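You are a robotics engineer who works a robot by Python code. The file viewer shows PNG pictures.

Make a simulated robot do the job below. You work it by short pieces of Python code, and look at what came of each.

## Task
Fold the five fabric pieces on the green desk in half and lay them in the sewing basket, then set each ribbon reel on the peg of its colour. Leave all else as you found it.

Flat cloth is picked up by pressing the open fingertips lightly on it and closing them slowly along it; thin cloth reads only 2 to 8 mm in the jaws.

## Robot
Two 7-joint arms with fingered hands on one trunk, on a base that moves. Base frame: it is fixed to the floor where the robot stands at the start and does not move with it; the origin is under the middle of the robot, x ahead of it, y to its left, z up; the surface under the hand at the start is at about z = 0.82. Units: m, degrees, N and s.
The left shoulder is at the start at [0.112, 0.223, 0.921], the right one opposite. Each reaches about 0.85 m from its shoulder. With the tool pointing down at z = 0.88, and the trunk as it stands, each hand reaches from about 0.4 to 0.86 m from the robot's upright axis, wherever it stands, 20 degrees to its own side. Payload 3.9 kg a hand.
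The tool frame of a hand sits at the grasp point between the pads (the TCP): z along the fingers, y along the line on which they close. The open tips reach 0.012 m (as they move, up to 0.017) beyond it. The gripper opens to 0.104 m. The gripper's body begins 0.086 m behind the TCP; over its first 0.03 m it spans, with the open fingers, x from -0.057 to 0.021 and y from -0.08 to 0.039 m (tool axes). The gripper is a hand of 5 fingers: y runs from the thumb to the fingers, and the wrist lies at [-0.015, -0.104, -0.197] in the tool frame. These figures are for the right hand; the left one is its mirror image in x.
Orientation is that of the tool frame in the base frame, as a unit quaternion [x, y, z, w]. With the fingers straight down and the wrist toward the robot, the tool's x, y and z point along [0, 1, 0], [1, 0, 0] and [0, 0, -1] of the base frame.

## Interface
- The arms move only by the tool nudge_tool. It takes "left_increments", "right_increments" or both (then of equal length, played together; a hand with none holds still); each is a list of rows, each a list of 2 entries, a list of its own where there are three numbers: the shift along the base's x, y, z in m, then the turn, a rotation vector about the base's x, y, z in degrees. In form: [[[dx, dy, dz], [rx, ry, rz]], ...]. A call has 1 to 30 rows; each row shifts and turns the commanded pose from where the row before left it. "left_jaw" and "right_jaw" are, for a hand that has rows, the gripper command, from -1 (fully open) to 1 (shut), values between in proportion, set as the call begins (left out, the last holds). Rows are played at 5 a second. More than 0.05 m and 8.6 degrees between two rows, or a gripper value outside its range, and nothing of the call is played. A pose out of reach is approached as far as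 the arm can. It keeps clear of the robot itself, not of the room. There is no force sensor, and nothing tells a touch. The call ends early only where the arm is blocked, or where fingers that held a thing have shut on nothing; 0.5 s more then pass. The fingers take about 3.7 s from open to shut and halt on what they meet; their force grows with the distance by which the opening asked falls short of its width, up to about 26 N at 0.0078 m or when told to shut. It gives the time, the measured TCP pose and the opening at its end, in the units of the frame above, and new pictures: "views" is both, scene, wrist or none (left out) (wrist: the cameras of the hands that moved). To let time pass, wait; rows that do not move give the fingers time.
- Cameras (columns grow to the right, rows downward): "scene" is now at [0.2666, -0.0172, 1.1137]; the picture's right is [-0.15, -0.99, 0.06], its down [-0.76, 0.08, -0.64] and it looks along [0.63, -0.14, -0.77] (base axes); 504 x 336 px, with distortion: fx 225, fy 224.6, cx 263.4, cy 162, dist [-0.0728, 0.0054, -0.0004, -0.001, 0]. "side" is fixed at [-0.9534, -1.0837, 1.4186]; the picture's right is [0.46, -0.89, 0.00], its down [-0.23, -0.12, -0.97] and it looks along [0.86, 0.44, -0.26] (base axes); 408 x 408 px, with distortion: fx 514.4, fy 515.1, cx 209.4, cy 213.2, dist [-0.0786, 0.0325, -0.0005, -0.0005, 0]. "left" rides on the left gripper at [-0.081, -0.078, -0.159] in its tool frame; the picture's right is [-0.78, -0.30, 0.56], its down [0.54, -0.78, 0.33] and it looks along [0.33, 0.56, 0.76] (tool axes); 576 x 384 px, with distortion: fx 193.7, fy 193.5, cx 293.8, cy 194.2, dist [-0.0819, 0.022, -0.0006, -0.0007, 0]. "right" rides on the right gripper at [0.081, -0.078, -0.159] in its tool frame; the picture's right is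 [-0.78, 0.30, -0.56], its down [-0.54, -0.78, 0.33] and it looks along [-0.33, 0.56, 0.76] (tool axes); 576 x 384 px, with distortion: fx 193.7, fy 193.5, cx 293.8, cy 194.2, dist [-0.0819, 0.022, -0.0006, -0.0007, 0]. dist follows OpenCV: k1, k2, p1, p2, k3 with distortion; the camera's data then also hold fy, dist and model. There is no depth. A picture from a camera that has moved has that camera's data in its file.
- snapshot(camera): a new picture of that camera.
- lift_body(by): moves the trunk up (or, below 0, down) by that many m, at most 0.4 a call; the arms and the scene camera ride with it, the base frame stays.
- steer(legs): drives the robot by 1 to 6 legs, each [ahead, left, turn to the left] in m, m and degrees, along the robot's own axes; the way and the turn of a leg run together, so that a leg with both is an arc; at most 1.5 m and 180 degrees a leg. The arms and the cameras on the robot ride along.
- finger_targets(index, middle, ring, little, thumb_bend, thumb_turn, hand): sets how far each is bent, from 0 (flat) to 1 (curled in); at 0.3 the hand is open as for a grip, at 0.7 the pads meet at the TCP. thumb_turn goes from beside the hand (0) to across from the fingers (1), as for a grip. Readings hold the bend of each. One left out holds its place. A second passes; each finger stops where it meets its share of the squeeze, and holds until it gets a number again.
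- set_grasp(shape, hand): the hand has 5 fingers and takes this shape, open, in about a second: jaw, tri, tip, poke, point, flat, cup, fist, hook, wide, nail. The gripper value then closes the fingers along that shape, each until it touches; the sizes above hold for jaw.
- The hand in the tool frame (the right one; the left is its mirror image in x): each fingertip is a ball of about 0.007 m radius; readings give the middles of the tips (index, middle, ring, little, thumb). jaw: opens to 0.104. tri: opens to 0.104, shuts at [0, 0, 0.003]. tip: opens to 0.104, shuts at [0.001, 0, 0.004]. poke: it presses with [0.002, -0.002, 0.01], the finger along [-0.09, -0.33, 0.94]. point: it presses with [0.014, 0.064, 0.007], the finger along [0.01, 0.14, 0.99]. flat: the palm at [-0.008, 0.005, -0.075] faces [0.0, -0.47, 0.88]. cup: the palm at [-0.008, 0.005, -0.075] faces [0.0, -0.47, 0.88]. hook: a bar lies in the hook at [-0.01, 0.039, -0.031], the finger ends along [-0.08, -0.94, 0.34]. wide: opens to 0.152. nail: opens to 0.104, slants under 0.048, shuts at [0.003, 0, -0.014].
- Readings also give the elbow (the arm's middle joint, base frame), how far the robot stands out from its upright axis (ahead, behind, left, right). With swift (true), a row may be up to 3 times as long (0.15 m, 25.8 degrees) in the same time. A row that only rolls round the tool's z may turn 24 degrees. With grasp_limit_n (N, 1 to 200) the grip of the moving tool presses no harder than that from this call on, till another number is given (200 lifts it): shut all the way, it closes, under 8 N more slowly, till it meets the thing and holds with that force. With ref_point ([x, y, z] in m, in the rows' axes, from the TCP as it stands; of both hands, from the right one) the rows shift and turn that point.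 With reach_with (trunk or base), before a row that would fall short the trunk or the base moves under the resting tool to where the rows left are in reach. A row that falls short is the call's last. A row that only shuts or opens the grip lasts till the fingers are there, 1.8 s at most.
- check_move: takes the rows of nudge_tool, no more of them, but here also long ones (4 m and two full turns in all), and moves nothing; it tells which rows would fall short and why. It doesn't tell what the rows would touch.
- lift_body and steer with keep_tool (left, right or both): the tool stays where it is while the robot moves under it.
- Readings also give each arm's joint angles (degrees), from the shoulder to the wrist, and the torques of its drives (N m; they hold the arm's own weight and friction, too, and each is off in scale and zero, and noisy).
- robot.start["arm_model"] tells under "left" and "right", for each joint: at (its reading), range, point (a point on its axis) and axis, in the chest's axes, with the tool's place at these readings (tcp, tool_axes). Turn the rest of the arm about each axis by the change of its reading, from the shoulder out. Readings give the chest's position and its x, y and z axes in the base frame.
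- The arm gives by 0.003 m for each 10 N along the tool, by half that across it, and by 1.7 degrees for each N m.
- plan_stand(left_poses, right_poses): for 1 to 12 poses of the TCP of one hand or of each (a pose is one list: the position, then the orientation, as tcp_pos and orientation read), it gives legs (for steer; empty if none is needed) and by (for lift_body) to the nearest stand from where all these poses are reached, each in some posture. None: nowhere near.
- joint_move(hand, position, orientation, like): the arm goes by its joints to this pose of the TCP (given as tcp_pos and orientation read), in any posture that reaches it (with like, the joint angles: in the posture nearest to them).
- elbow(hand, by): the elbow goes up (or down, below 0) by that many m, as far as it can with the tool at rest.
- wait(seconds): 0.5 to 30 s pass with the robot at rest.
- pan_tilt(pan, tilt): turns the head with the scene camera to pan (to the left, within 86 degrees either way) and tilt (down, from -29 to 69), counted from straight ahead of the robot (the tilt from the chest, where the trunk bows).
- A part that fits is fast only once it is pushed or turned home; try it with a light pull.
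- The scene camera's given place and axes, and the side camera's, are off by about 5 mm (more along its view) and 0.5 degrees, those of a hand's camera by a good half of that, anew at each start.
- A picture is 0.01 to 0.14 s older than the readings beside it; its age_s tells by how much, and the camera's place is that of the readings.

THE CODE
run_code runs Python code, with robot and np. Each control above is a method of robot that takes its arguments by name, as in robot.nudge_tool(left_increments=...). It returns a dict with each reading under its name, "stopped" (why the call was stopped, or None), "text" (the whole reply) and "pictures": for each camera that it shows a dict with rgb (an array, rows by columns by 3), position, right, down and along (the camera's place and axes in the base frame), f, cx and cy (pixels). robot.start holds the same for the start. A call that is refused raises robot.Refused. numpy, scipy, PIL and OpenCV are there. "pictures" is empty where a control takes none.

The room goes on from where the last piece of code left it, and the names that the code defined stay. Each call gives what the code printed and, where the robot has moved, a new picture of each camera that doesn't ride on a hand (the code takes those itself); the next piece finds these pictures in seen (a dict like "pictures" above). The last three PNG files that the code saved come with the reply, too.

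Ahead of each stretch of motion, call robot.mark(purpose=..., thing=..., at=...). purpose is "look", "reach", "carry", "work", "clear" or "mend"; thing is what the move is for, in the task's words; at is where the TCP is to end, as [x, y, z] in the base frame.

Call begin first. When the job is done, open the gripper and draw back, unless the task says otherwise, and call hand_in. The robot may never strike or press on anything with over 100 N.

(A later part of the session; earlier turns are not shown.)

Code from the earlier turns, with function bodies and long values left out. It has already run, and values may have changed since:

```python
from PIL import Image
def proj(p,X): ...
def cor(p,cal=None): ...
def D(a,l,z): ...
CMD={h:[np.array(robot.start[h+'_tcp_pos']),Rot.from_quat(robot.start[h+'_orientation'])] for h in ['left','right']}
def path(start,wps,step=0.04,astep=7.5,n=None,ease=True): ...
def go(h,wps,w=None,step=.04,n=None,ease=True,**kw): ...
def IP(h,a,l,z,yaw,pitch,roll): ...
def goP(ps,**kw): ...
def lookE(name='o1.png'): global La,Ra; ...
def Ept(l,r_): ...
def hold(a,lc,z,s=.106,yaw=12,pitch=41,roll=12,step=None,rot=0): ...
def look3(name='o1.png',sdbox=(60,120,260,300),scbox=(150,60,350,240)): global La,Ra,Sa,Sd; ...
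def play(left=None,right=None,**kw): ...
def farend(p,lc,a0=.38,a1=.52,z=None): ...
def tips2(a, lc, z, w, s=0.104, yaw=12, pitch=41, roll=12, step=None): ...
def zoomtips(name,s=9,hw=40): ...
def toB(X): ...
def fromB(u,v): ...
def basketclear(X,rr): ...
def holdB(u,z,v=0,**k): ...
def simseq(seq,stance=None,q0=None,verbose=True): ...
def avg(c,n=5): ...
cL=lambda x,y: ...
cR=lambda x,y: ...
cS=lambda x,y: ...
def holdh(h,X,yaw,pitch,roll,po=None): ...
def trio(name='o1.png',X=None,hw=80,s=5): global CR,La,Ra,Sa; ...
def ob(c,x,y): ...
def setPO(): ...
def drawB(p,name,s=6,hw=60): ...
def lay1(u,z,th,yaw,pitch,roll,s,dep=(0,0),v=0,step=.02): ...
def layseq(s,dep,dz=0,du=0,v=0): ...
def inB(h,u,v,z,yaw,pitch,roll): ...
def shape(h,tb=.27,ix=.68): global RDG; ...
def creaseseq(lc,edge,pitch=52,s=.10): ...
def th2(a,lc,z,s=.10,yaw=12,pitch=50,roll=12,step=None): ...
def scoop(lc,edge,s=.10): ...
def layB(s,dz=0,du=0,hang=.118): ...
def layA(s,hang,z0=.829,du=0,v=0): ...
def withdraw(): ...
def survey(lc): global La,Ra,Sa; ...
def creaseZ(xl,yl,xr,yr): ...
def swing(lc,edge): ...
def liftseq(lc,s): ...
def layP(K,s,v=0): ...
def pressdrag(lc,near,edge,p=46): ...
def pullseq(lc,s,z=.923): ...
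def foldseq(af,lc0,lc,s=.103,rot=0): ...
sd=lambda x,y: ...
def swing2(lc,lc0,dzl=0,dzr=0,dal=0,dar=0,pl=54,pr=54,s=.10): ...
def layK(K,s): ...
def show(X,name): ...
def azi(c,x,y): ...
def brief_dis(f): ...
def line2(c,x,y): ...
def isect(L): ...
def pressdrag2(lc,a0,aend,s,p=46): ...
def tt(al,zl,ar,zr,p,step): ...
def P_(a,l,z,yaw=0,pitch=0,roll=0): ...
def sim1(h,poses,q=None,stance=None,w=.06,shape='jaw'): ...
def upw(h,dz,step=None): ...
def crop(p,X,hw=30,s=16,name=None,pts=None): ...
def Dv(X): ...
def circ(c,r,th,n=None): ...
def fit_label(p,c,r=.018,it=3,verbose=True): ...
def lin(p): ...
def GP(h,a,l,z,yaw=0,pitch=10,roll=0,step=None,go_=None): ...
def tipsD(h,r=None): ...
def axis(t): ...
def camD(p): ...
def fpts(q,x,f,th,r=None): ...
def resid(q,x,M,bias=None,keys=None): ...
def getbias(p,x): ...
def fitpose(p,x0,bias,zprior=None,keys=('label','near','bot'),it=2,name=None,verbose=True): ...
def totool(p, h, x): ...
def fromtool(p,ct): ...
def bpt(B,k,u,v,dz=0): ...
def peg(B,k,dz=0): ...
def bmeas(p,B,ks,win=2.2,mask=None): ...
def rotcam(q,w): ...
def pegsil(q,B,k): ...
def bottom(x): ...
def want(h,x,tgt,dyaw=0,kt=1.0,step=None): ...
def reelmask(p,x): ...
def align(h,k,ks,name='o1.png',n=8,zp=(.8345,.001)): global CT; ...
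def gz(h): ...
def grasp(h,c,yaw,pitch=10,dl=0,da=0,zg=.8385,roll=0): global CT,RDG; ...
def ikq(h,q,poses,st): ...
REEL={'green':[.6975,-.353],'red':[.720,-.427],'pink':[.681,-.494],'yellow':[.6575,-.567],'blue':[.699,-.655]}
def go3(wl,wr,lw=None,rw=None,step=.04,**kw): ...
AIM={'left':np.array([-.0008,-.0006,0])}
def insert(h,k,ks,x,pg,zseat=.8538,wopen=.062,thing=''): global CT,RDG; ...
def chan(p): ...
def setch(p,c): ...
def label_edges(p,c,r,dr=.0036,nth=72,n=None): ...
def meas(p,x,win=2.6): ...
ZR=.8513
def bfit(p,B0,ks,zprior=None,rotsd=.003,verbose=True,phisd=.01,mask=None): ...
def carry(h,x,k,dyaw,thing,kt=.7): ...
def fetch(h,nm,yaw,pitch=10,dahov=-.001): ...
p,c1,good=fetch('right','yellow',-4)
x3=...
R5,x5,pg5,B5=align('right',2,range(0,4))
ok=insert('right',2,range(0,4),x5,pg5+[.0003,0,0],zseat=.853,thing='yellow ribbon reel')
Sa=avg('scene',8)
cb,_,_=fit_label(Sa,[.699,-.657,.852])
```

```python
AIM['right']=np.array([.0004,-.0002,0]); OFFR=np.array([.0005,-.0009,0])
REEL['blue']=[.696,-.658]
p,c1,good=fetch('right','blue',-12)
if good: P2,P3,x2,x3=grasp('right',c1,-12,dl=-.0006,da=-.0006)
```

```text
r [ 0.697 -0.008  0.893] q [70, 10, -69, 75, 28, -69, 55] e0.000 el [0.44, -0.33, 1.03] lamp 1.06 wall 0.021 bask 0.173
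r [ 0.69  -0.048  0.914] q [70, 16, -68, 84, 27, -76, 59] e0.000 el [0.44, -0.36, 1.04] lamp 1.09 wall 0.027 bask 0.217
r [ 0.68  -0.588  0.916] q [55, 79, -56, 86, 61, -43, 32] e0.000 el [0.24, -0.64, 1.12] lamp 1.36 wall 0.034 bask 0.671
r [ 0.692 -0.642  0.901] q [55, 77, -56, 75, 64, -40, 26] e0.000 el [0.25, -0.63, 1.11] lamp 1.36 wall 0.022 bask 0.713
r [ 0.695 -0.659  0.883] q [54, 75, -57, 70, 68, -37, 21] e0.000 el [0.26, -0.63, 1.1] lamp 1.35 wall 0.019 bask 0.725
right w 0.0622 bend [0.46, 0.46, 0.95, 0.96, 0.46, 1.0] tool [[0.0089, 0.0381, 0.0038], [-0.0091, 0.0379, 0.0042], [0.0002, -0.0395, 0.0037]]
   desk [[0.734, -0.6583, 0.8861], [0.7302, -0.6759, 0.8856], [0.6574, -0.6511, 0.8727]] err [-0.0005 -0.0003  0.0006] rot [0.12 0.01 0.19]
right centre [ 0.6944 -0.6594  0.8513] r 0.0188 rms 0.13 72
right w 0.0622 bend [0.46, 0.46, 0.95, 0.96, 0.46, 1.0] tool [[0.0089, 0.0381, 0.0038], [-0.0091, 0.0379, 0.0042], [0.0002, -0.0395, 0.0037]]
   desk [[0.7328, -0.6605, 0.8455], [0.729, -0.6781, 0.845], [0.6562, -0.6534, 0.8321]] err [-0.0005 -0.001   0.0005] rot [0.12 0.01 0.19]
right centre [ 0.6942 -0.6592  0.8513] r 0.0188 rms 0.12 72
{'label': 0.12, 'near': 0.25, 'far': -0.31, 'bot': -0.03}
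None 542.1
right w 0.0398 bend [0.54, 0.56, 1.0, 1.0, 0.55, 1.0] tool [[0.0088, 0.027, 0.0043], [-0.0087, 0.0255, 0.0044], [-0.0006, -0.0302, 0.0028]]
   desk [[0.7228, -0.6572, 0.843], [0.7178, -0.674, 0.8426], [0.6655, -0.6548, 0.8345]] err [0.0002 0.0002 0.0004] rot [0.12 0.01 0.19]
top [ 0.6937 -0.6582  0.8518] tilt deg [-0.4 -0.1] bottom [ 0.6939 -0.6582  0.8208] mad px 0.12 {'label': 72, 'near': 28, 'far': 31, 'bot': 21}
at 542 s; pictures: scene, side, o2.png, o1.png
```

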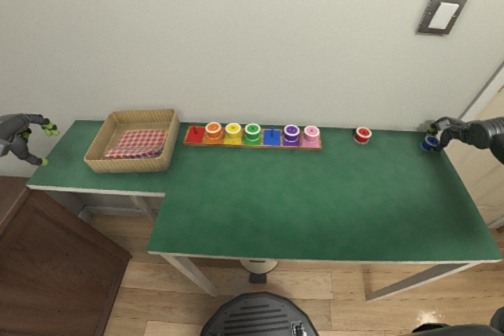

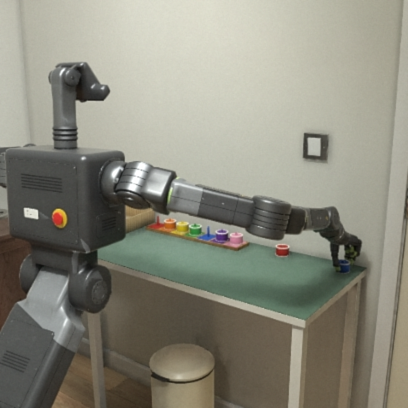

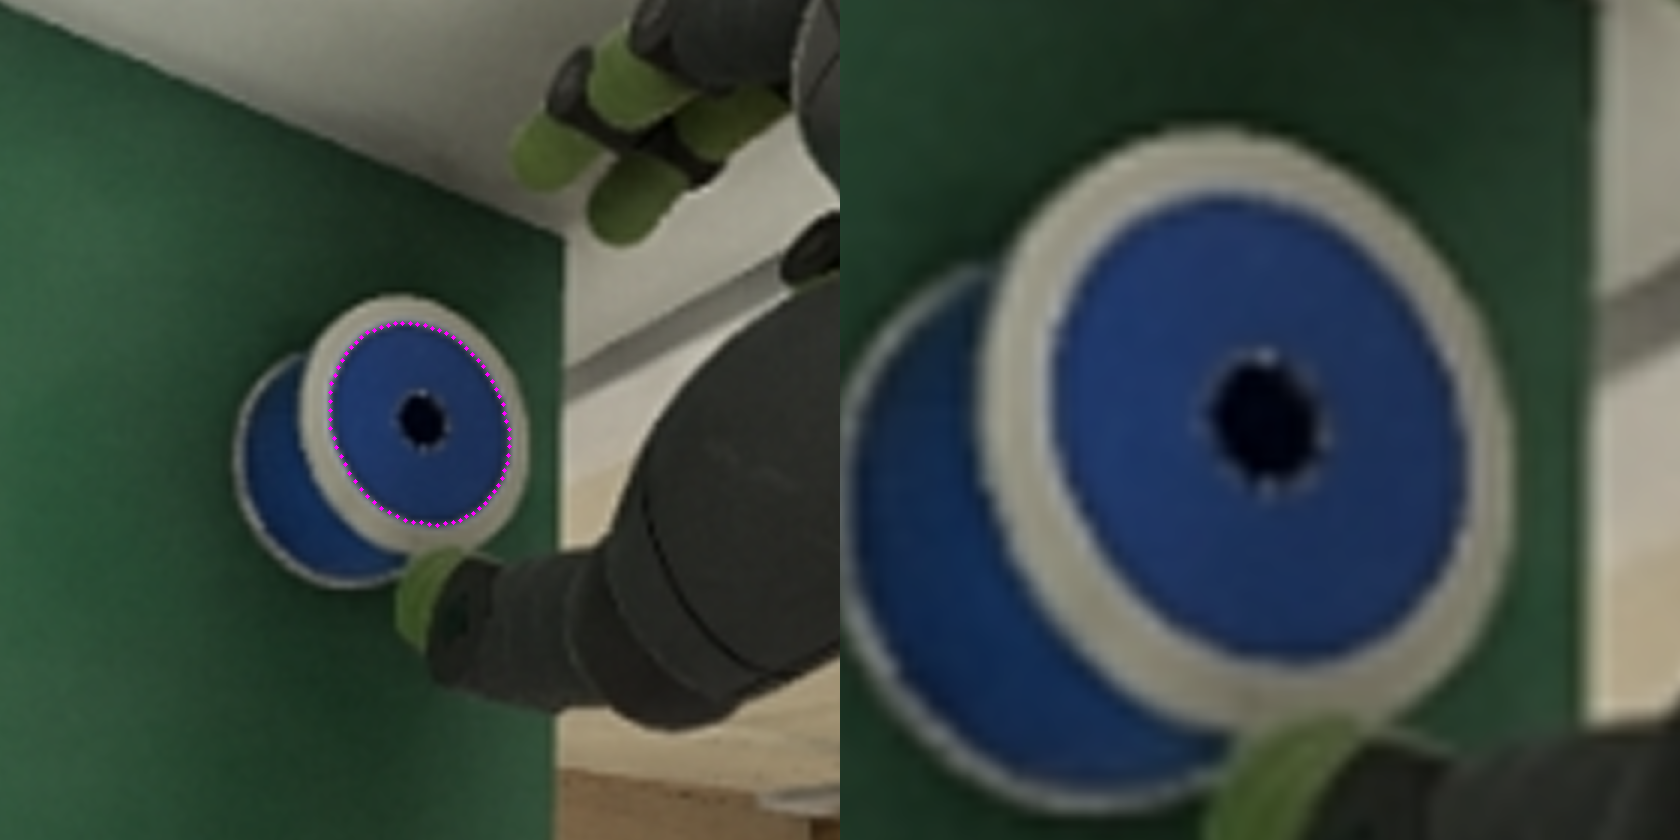

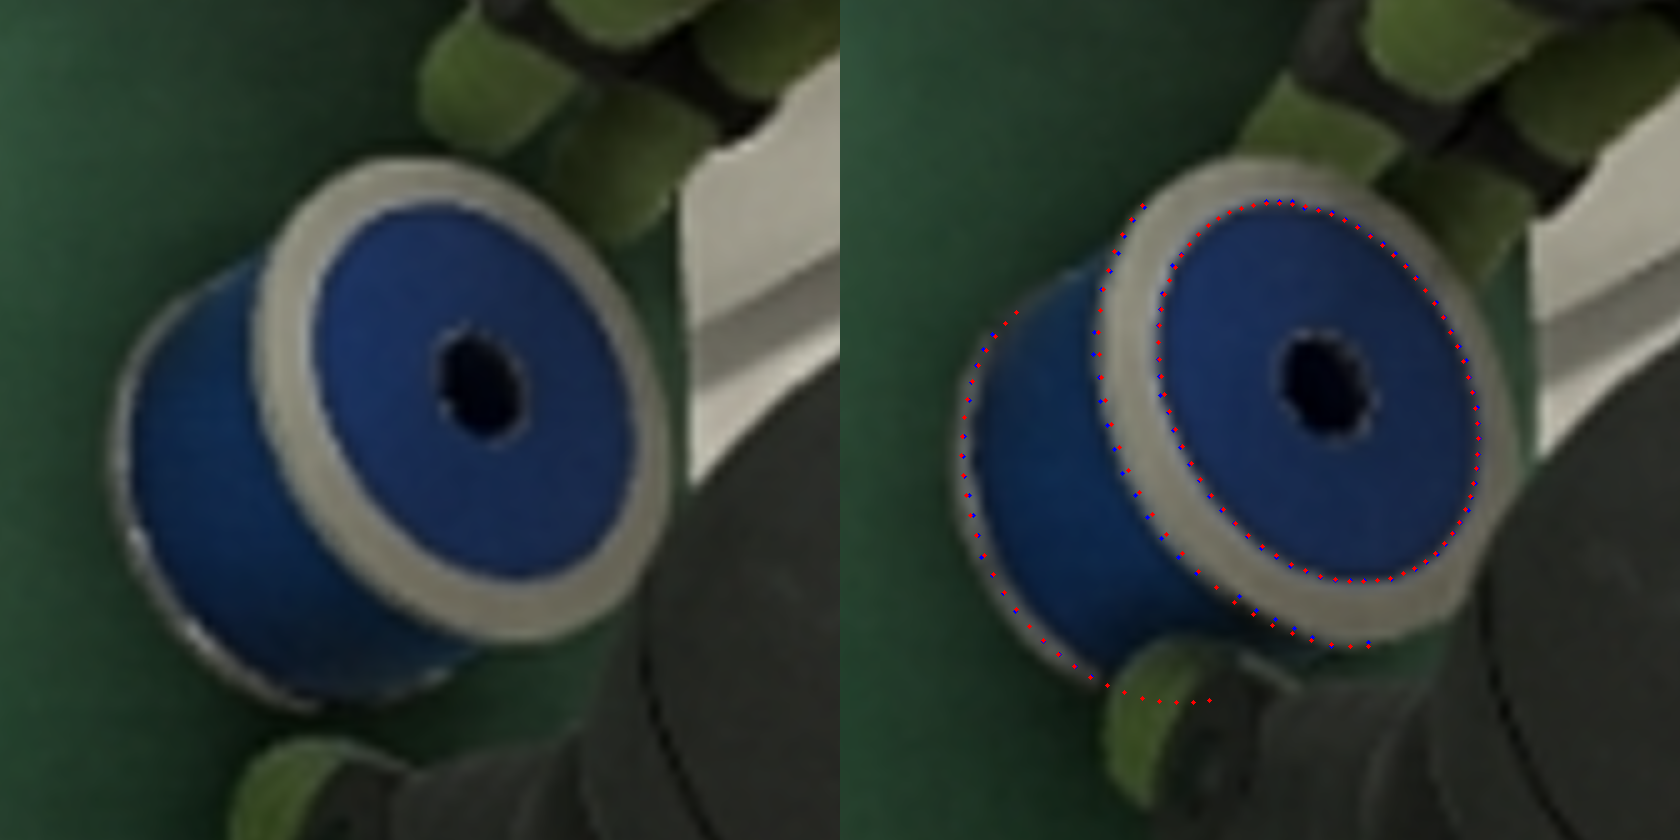

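```python
R3b=P3
carry('right',x3,4,23,'blue ribbon reel',kt=.9)
R5,x5,pg5,B5=align('right',4,range(1,6))
```

```text
r [ 0.692 -0.658  0.878] q [54, 76, -58, 72, 67, -36, 23] e0.000 el [0.26, -0.63, 1.1] lamp 1.36 wall 0.026 bask 0.724
r [ 0.682 -0.61   0.912] q [56, 79, -58, 82, 65, -42, 27] e0.000 el [0.24, -0.64, 1.11] lamp 1.37 wall 0.036 bask 0.692
r [ 0.686 -0.208  0.924] q [67, 39, -63, 100, 34, -74, 56] e0.000 el [0.4, -0.49, 1.04] lamp 1.22 wall 0.034 bask 0.349
r [ 0.697 -0.146  0.92 ] q [69, 30, -65, 93, 32, -73, 54] e0.000 el [0.42, -0.44, 1.04] lamp 1.17 wall 0.023 bask 0.302
r [ 0.7   -0.133  0.907] q [68, 28, -66, 90, 30, -72, 55] e0.000 el [0.42, -0.43, 1.04] lamp 1.16 wall 0.021 bask 0.284
right w 0.0388 bend [0.54, 0.56, 1.0, 1.0, 0.55, 1.0] tool [[0.0088, 0.027, 0.0043], [-0.0087, 0.0248, 0.0049], [0.0004, -0.0299, 0.003]]
   desk [[0.7258, -0.1182, 0.9078], [0.7271, -0.1358, 0.9069], [0.6721, -0.137, 0.8993]] err [0.0009 0.0009 0.0005] rot [ 0.05 -0.25 -0.27]
top [ 0.6992 -0.1299  0.9169] tilt deg [ 0.1 -1.2] bottom [ 0.6992 -0.1293  0.886 ] mad px 0.12 {'label': 72, 'near': 27, 'far': 21, 'bot': 19}
right board [ 0.6922 -0.0688  0.8352] phi 0.27 rot [ 0.01  0.02 -0.  ] mad 0.07 [ 0 24 28 24 35 24  0]
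peg top [ 0.6981 -0.1308  0.8752] reel bottom [ 0.6992 -0.1293  0.886 ] peg - reel mm [ -1.1  -1.5 -10.7]
at 547 s; pictures: scene, side, o1.png
```

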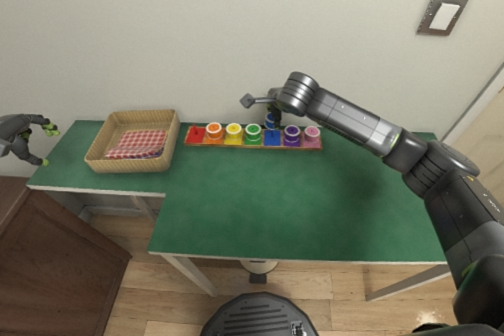

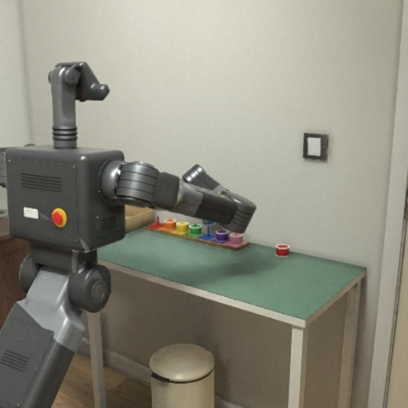

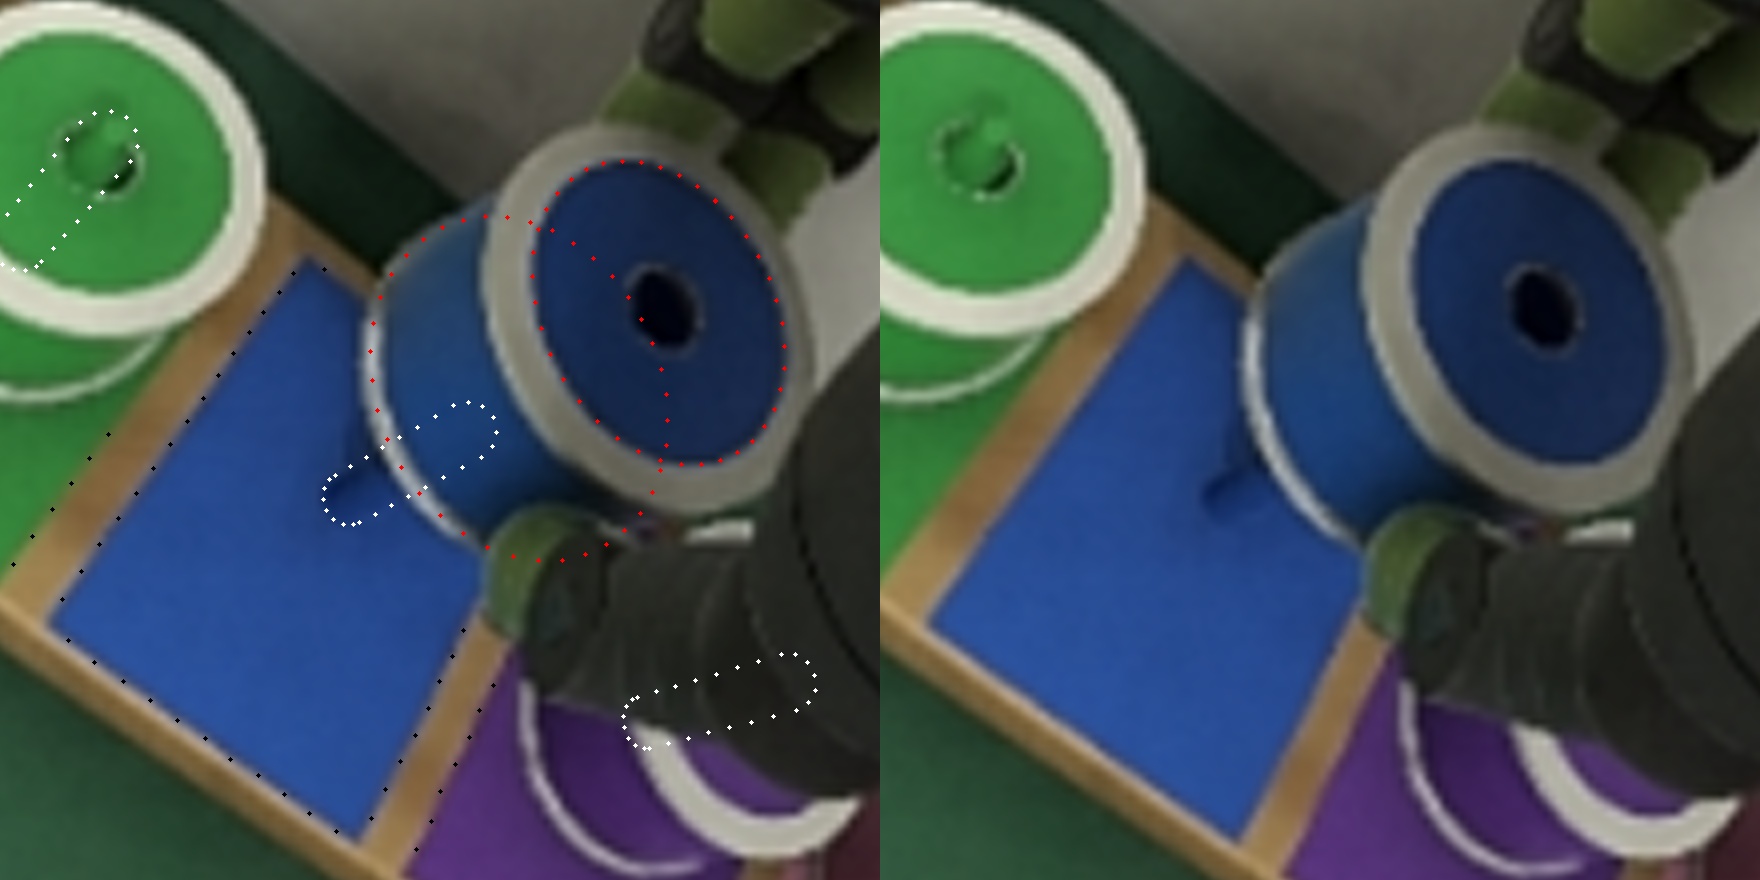

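```python
ok=insert('right',4,range(1,6),x5,pg5,zseat=.853,wopen=.060,thing='blue ribbon reel'); print(ok)
```

```text
top [ 0.6973 -0.1318  0.8949] tilt deg [ 0.3 -2.2] bottom [ 0.6971 -0.1306  0.8639] mad px 0.15 {'label': 72, 'near': 28, 'far': 21, 'bot': 21}
right board [ 0.6918 -0.069   0.8346] phi 0.27 rot [-0.01  0.02  0.  ] mad 0.05 [ 0 27 30 24 33 23  0]
peg top [ 0.6978 -0.131   0.8746] reel bottom [ 0.6971 -0.1306  0.8639] peg - reel mm [ 0.7 -0.4 10.7]
shift in the fingers mm [-0.8  0.6  0.7]
top [ 0.6975 -0.1316  0.8664] tilt deg [-0.1 -1.9] bottom [ 0.6975 -0.1305  0.8354] mad px 0.12 {'label': 72, 'near': 28, 'far': 27, 'bot': 19}
right board [ 0.692  -0.0688  0.8347] phi 0.25 rot [-0.02  0.03  0.01] mad 0.06 [ 0 29 32 25 23 20  0]
peg top [ 0.6979 -0.1308  0.8747] reel bottom [ 0.6975 -0.1305  0.8354] peg - reel mm [ 0.4 -0.2 39.3]
None 552.2 0.0598
top [ 0.6979 -0.131   0.8653] tilt deg [-0.  -0.1] bottom [ 0.6979 -0.1309  0.8343] mad px 0.08 {'label': 72, 'near': 28, 'far': 32, 'bot': 26}
right board [ 0.6921 -0.069   0.8352] phi 0.24 rot [0.01 0.04 0.01] mad 0.06 [ 0 29 32 24 18 18  0]
peg top [ 0.698  -0.131   0.8752] reel bottom [ 0.6979 -0.1309  0.8343] peg - reel mm [ 0.1 -0.1 41. ]
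True
at 552 s; pictures: scene, side, o2.png, o1.png
```

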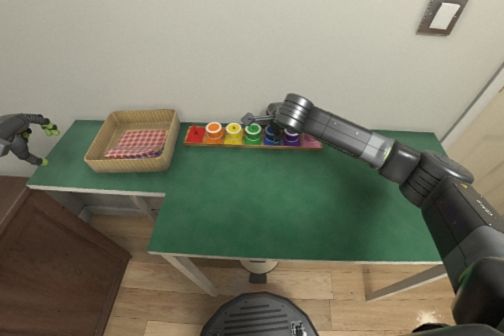

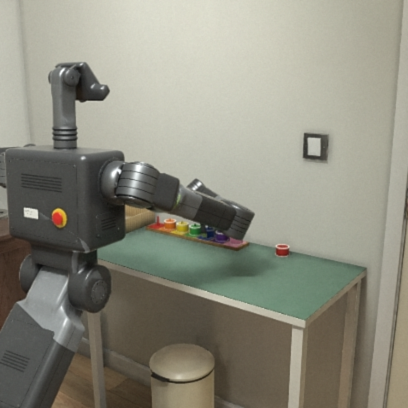

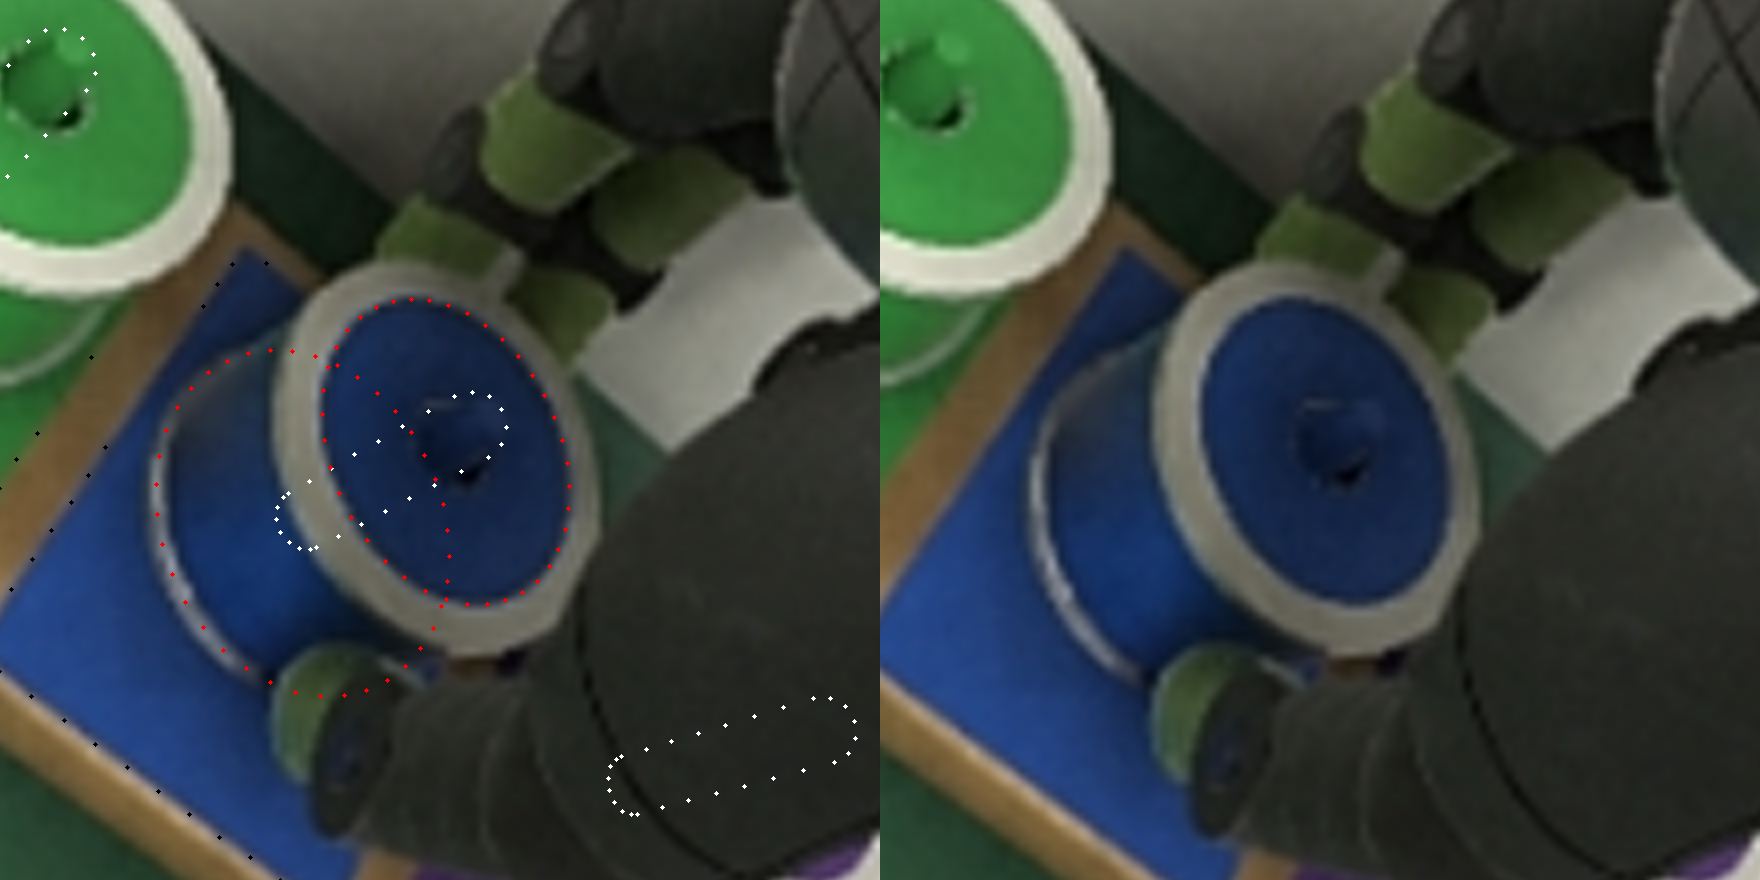

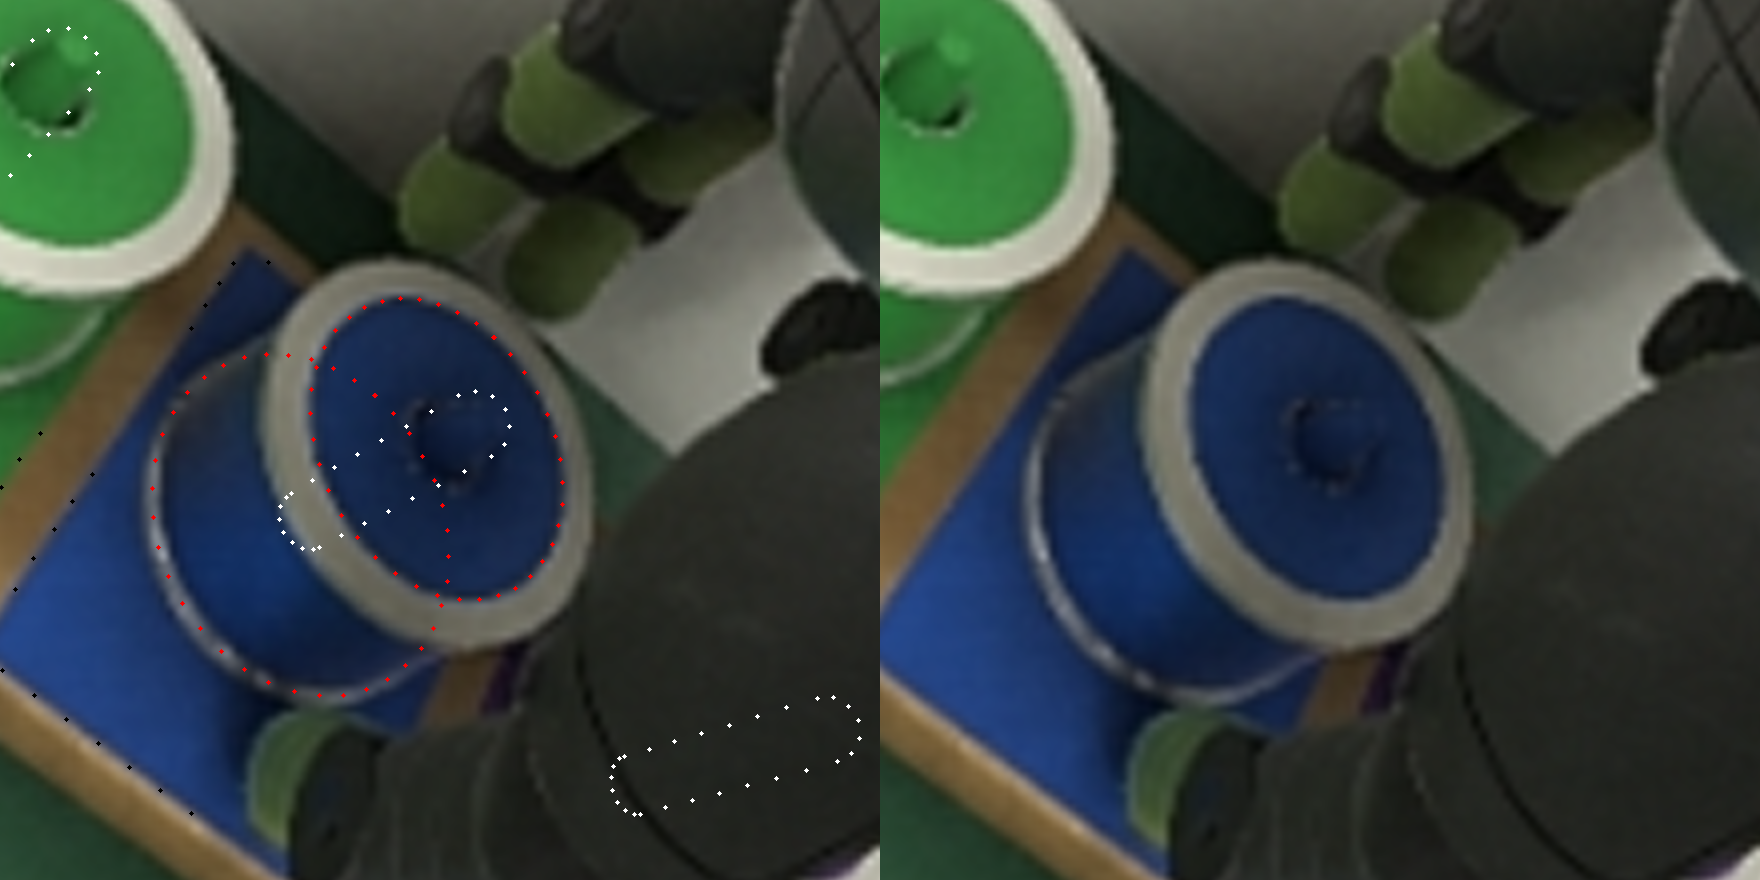

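```python
REEL['red']=[.7183,-.4318]
c=REEL['red']; g=gz('right'); h='right'
wl=[(CMD[h][0]+D(-.001,0,.036),CMD[h][1],.014),GP(h,.685,-.175,.912,3,10,step=.026),GP(h,.68,-.35,.915,-40,10,step=.04),GP(h,.703,-.418,.897,-53,10,step=.024),GP(h,c[0]-.0035,c[1],.879,-55,10,step=.013)]
q=sim1(h,[w[:2] for w in wl]+[GP(h,c[0],c[1],.8385,-55,10)],w=.06,shape='tip')
sim1(h,[GP(h,.68,-.36,.91,-35,10),GP(h,.68,-.1,.92,10,10),GP(h,.698,.117,.91,25,10),GP(h,.698,.117,.853,25,10)],q=q,w=.06,shape='tip')
rows=path(CMD[h],wl,.04); print(len(rows)); print(robot.check_move(right_increments=rows)['text'][:300])
```

```text
r [ 0.697 -0.134  0.893] q [67, 29, -67, 91, 29, -71, 56] e0.000 el [0.42, -0.43, 1.03] lamp 1.16 wall 0.020 bask 0.274
r [ 0.685 -0.175  0.916] q [67, 34, -65, 98, 28, -79, 62] e0.000 el [0.41, -0.46, 1.04] lamp 1.19 wall 0.031 bask 0.310
r [ 0.68  -0.35   0.919] q [64, 43, -60, 98, 22, -102, 85] e0.000 el [0.38, -0.51, 1.04] lamp 1.24 wall 0.040 bask 0.418
r [ 0.703 -0.418  0.901] q [63, 44, -59, 87, 21, -101, 89] e0.000 el [0.38, -0.51, 1.04] lamp 1.24 wall 0.023 bask 0.475
r [ 0.715 -0.432  0.883] q [63, 43, -59, 82, 20, -98, 89] e0.000 el [0.38, -0.51, 1.04] lamp 1.23 wall 0.012 bask 0.481
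r [ 0.718 -0.432  0.842] q [60, 41, -60, 78, 18, -93, 92] e0.000 el [0.38, -0.5, 1.02] lamp 1.23 wall 0.009 bask 0.469
r [ 0.68  -0.36   0.914] q [63, 47, -60, 100, 24, -97, 82] e0.000 el [0.37, -0.53, 1.04] lamp 1.25 wall 0.038 bask 0.427
r [ 0.68  -0.1    0.924] q [70, 24, -67, 93, 29, -78, 60] e0.000 el [0.43, -0.41, 1.04] lamp 1.14 wall 0.037 bask 0.267
r [0.698 0.117 0.914] q [77, -10, -71, 49, 32, -59, 45] e0.000 el [0.43, -0.21, 1.07] lamp 0.94 wall 0.023 bask 0.055
r [0.698 0.117 0.857] q [72, -11, -73, 44, 29, -53, 47] e0.000 el [0.42, -0.21, 1.05] lamp 0.94 wall 0.023 bask 0.038
17
every row is in reach
right fingertips at the last pose, as now bent (base frame): [[0.661, -0.57, 0.886], [0.645, -0.578, 0.886], [0.607, -0.536, 0.938], [0.595, -0.539, 0.944], [0.621, -0.507, 0.873]]
at 552 s; pictures: scene, side
```

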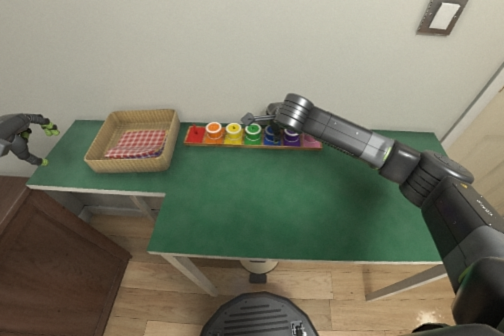

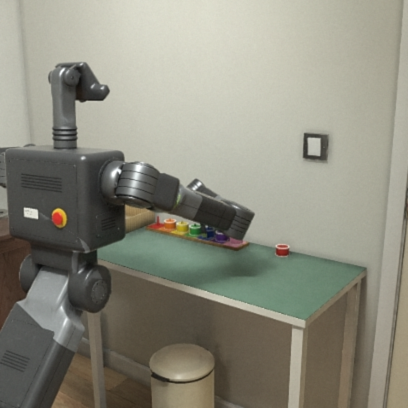

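```python
robot.mark(purpose='reach',thing='red ribbon reel',at=[float(v) for v in D(c[0],c[1],.842)])
r=go(h,wl,quiet=True); tipsD(h)
p=avg(h,8); setch(p,[*c,ZR]); c1,r1,E=fit_label(p,[*c,ZR])
Image.fromarray(np.hstack([crop(p,c1,100,4,pts=[(E,(0,255,255)),(proj(cor(p),Dv(np.array([[.771,l,.819] for l in np.arange(-.6,-.3,.005)]))),(255,0,255))]),crop(p,c1,25,16)])).save('o2.png')
Sa=avg('scene',6); crop(Sa,(.72,-.43,.9),45,10,name='s0.png');
Sd=avg('side',6); crop(Sd,(.72,-.43,.9),45,10,name='o1.png');
```

```text
right w 0.0598 bend [0.47, 0.47, 0.95, 0.96, 0.47, 0.99] tool [[0.0093, 0.0371, 0.0042], [-0.0091, 0.0381, 0.0038], [-0.0001, -0.038, 0.0035]]
   desk [[0.7441, -0.4569, 0.8859], [0.7296, -0.4682, 0.8865], [0.6939, -0.4017, 0.8734]] err [0.0004 0.0006 0.0009] rot [-0.32  0.18  0.04]
right centre [ 0.7171 -0.43    0.8513] r 0.0188 rms 0.13 72
at 556 s; pictures: scene, side, o2.png, s0.png, o1.png
```

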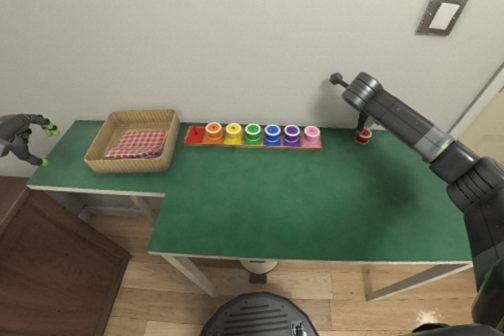

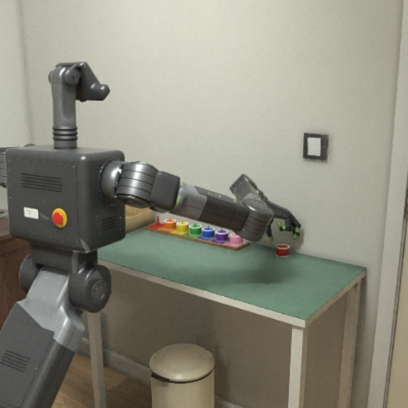

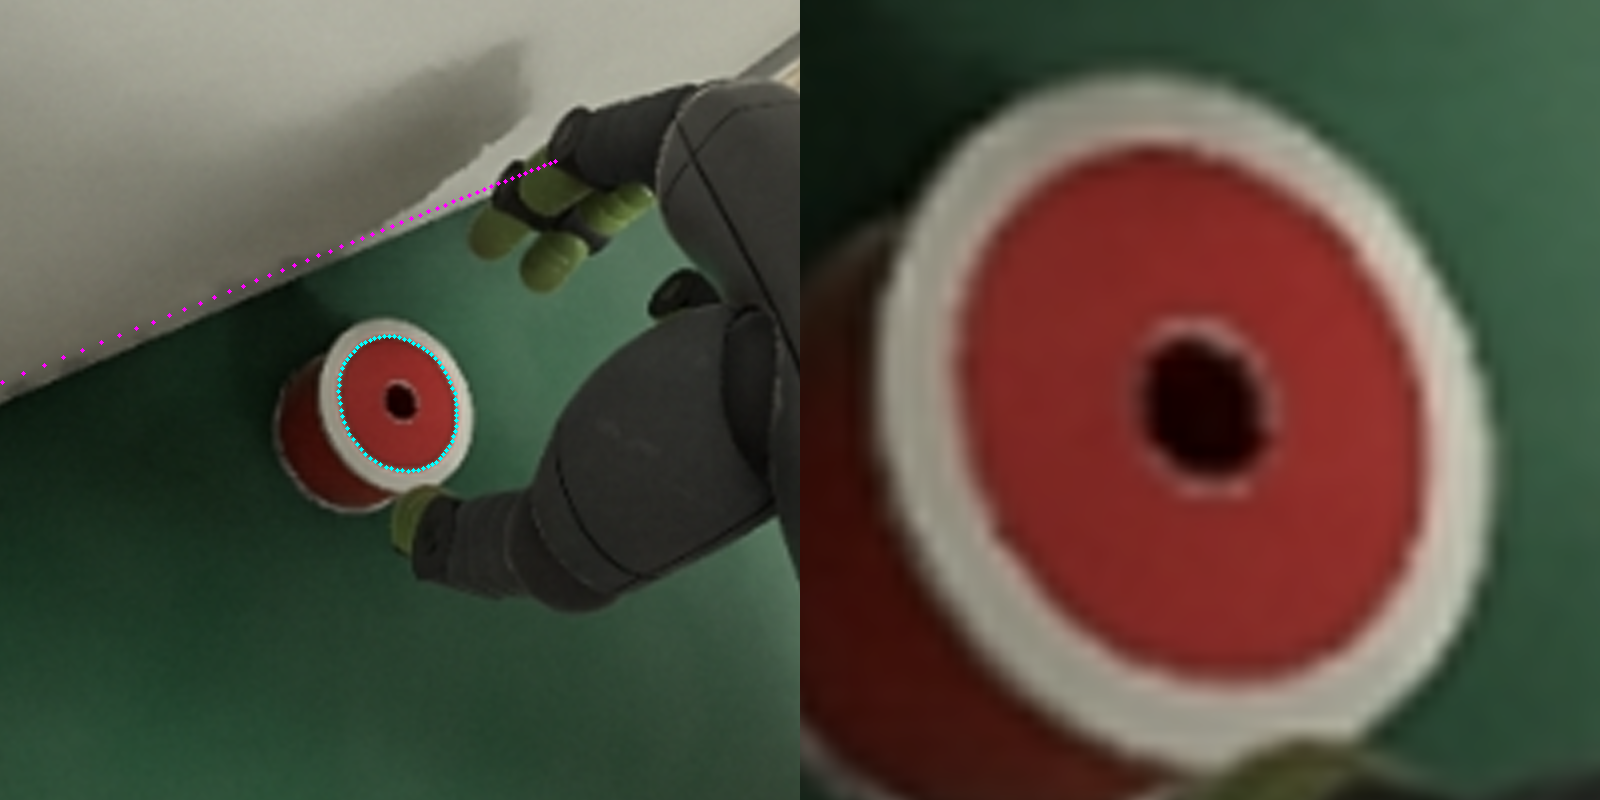

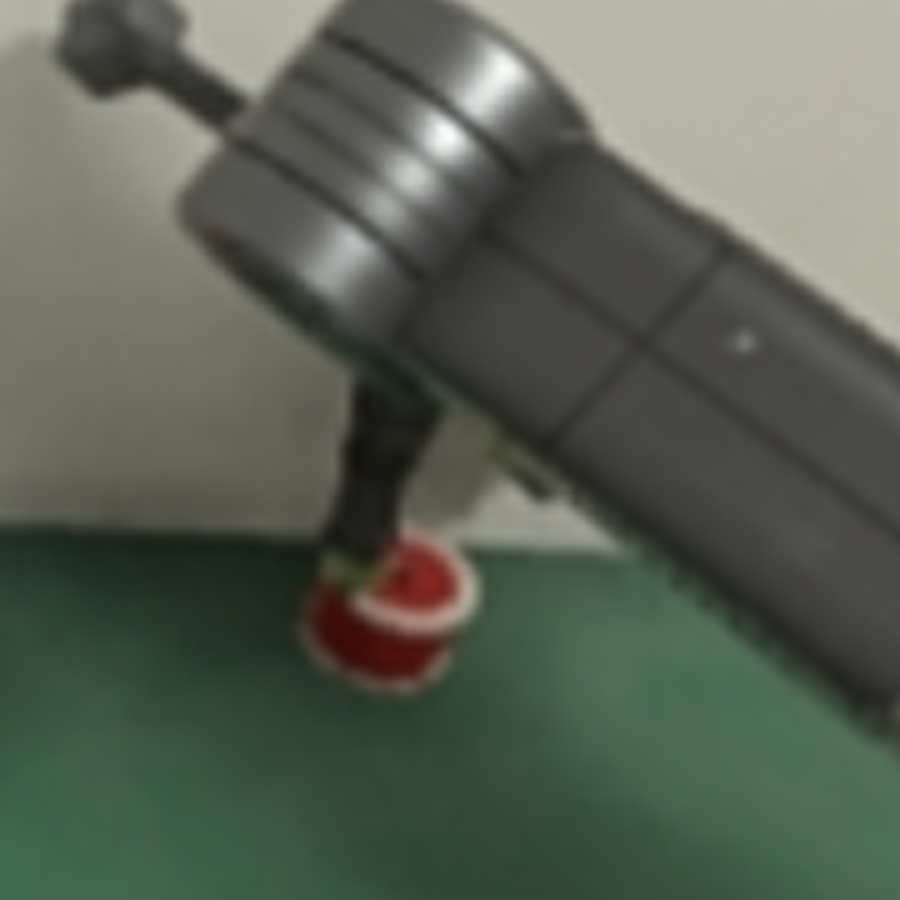

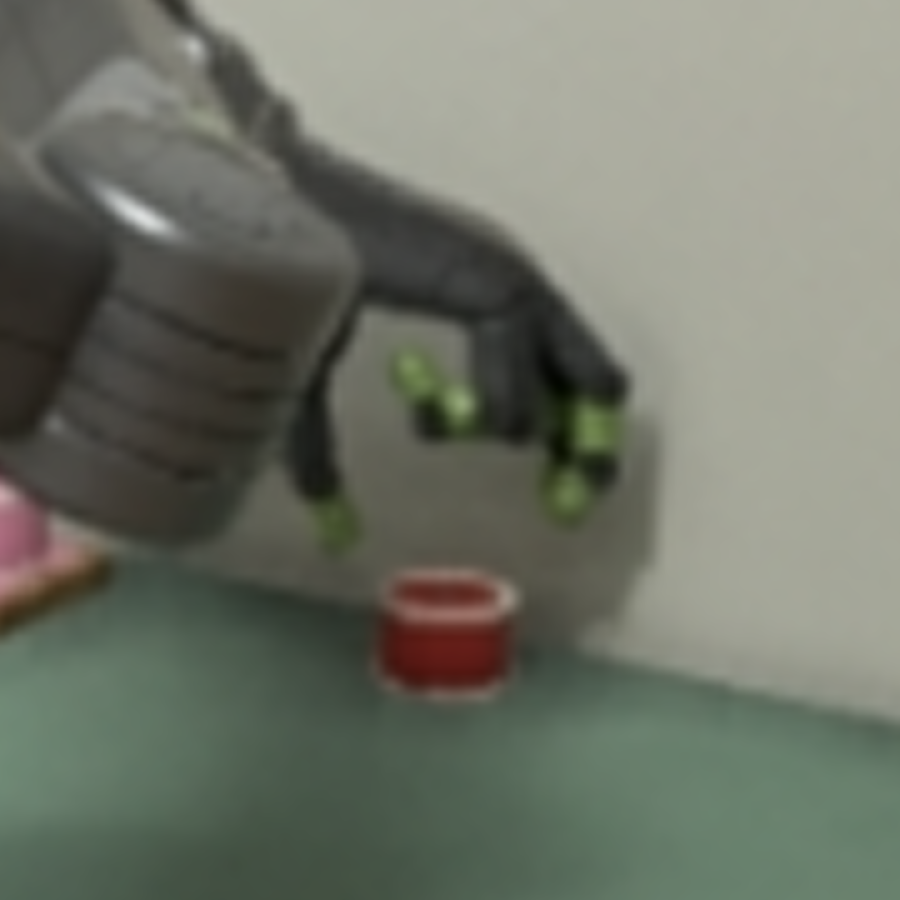

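```python
P2,P3,x2,x3=grasp('right',c1,-55,dl=-.0006,da=-.0005)
```

```text
right w 0.0598 bend [0.47, 0.47, 0.95, 0.96, 0.47, 0.99] tool [[0.0093, 0.0371, 0.0042], [-0.0091, 0.0381, 0.0038], [-0.0001, -0.038, 0.0035]]
   desk [[0.7462, -0.4559, 0.8454], [0.7317, -0.4672, 0.8461], [0.696, -0.4008, 0.8328]] err [0.0006 0.0003 0.0009] rot [-0.43  0.13  0.04]
right centre [ 0.7168 -0.4299  0.8513] r 0.0188 rms 0.10 72
{'label': 0.07, 'near': -0.41, 'far': 0.1, 'bot': -0.2}
None 559.9
right w 0.0398 bend [0.54, 0.56, 1.0, 1.0, 0.55, 1.0] tool [[0.0088, 0.0268, 0.0043], [-0.0084, 0.026, 0.0034], [-0.0005, -0.0289, 0.0027]]
   desk [[0.7395, -0.4478, 0.8438], [0.7248, -0.4569, 0.8446], [0.7002, -0.4081, 0.8355]] err [0.0001 0.0004 0.0012] rot [-0.39  0.03  0.05]
top [ 0.7167 -0.4294  0.8515] tilt deg [0.7 1.1] bottom [ 0.7163 -0.43    0.8205] mad px 0.09 {'label': 71, 'near': 27, 'far': 16, 'bot': 19}
at 560 s; pictures: scene, side, o1.png
```

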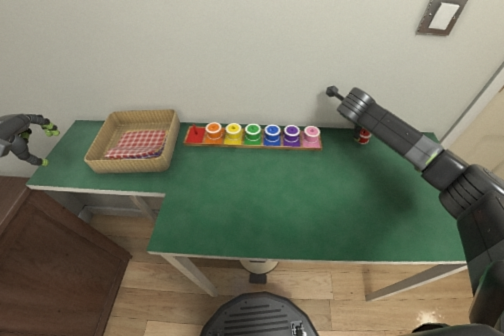

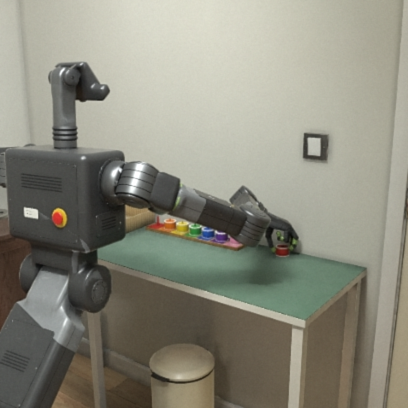

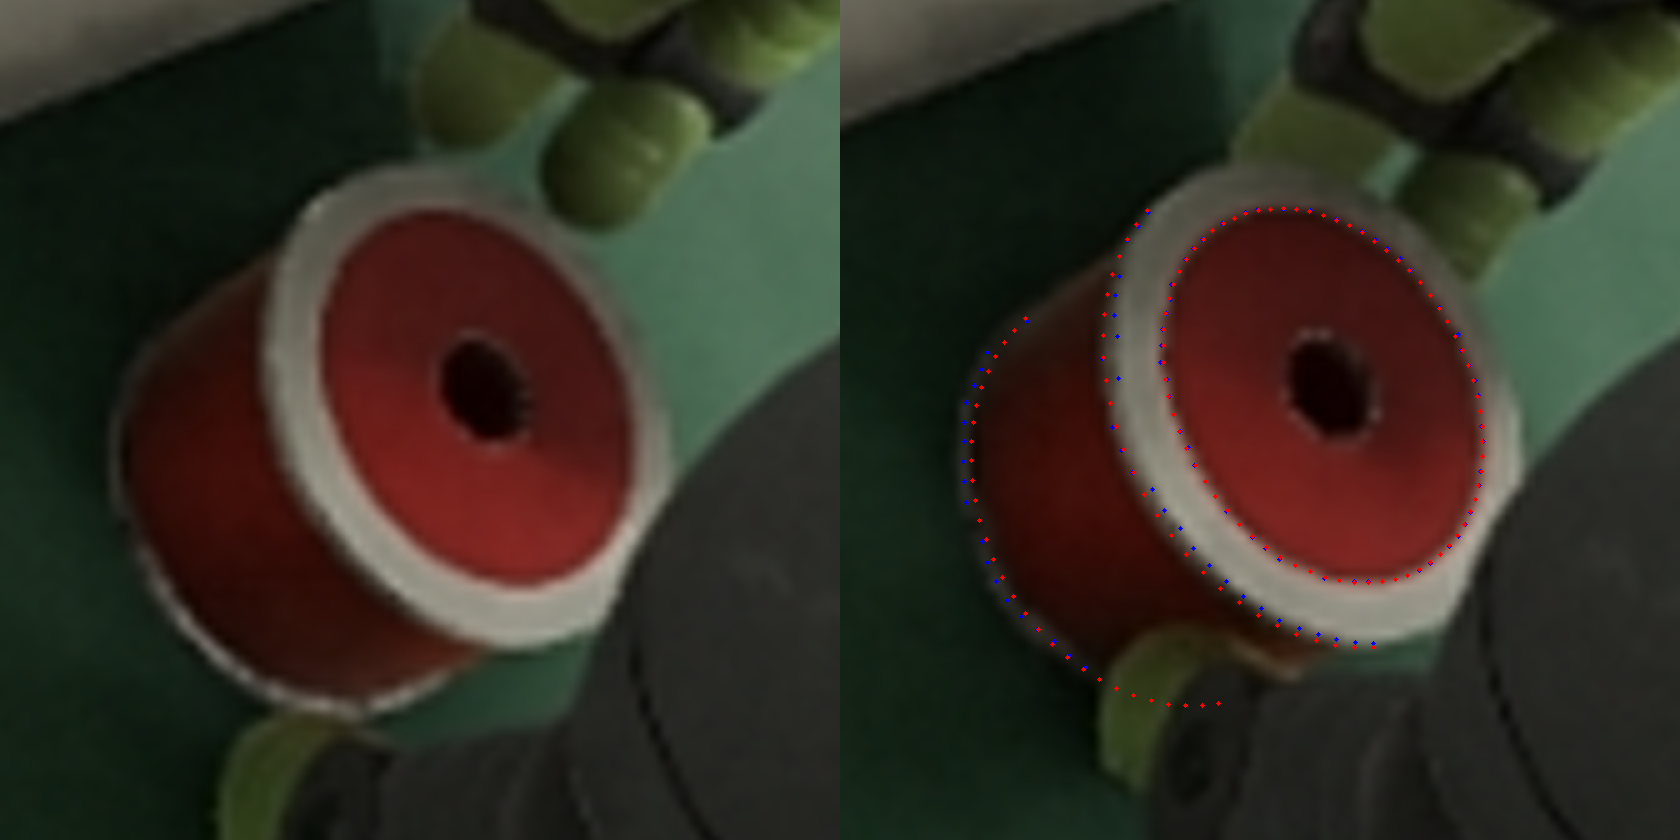

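```python
carry('right',x3,0,79,'red ribbon reel',kt=.8)
align.__defaults__=('o1.png',8,(.835,.0004))
R5,x5,pg5,B5=align('right',0,range(0,3))
```

```text
r [ 0.715 -0.429  0.878] q [62, 42, -58, 82, 19, -98, 89] e0.000 el [0.38, -0.51, 1.03] lamp 1.23 wall 0.014 bask 0.476
r [ 0.682 -0.381  0.913] q [61, 47, -58, 99, 23, -98, 83] e0.000 el [0.37, -0.53, 1.04] lamp 1.26 wall 0.040 bask 0.445
r [0.686 0.042 0.925] q [74, 1, -69, 69, 25, -75, 60] e0.000 el [0.44, -0.28, 1.05] lamp 1.01 wall 0.035 bask 0.133
r [0.696 0.104 0.92 ] q [76, -7, -69, 53, 32, -62, 46] e0.000 el [0.43, -0.23, 1.07] lamp 0.96 wall 0.025 bask 0.071
r [0.699 0.117 0.907] q [76, -10, -70, 48, 31, -59, 46] e0.000 el [0.42, -0.21, 1.07] lamp 0.94 wall 0.023 bask 0.053
right w 0.0398 bend [0.55, 0.56, 1.0, 1.0, 0.55, 1.0] tool [[0.0088, 0.0268, 0.0043], [-0.0095, 0.0264, 0.0039], [0.001, -0.0302, 0.0027]]
   desk [[0.7207, 0.1367, 0.9078], [0.7276, 0.1197, 0.9077], [0.6721, 0.107, 0.8996]] err [0.0008 0.0011 0.0001] rot [ 0.33  0.02 -0.34]
top [0.6986 0.1181 0.9162] tilt deg [-0.2 -0.5] bottom [0.6987 0.1183 0.8852] mad px 0.11 {'label': 72, 'near': 27, 'far': 17, 'bot': 21}
right board [ 0.6918 -0.0688  0.8351] phi 0.26 rot [-0.  0.  0.] mad 0.08 [36 25 26  0  0  0  0]
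peg top [0.6966 0.1172 0.8751] reel bottom [0.6987 0.1183 0.8852] peg - reel mm [ -2.   -1.1 -10.1]
at 565 s; pictures: scene, side, o1.png
```

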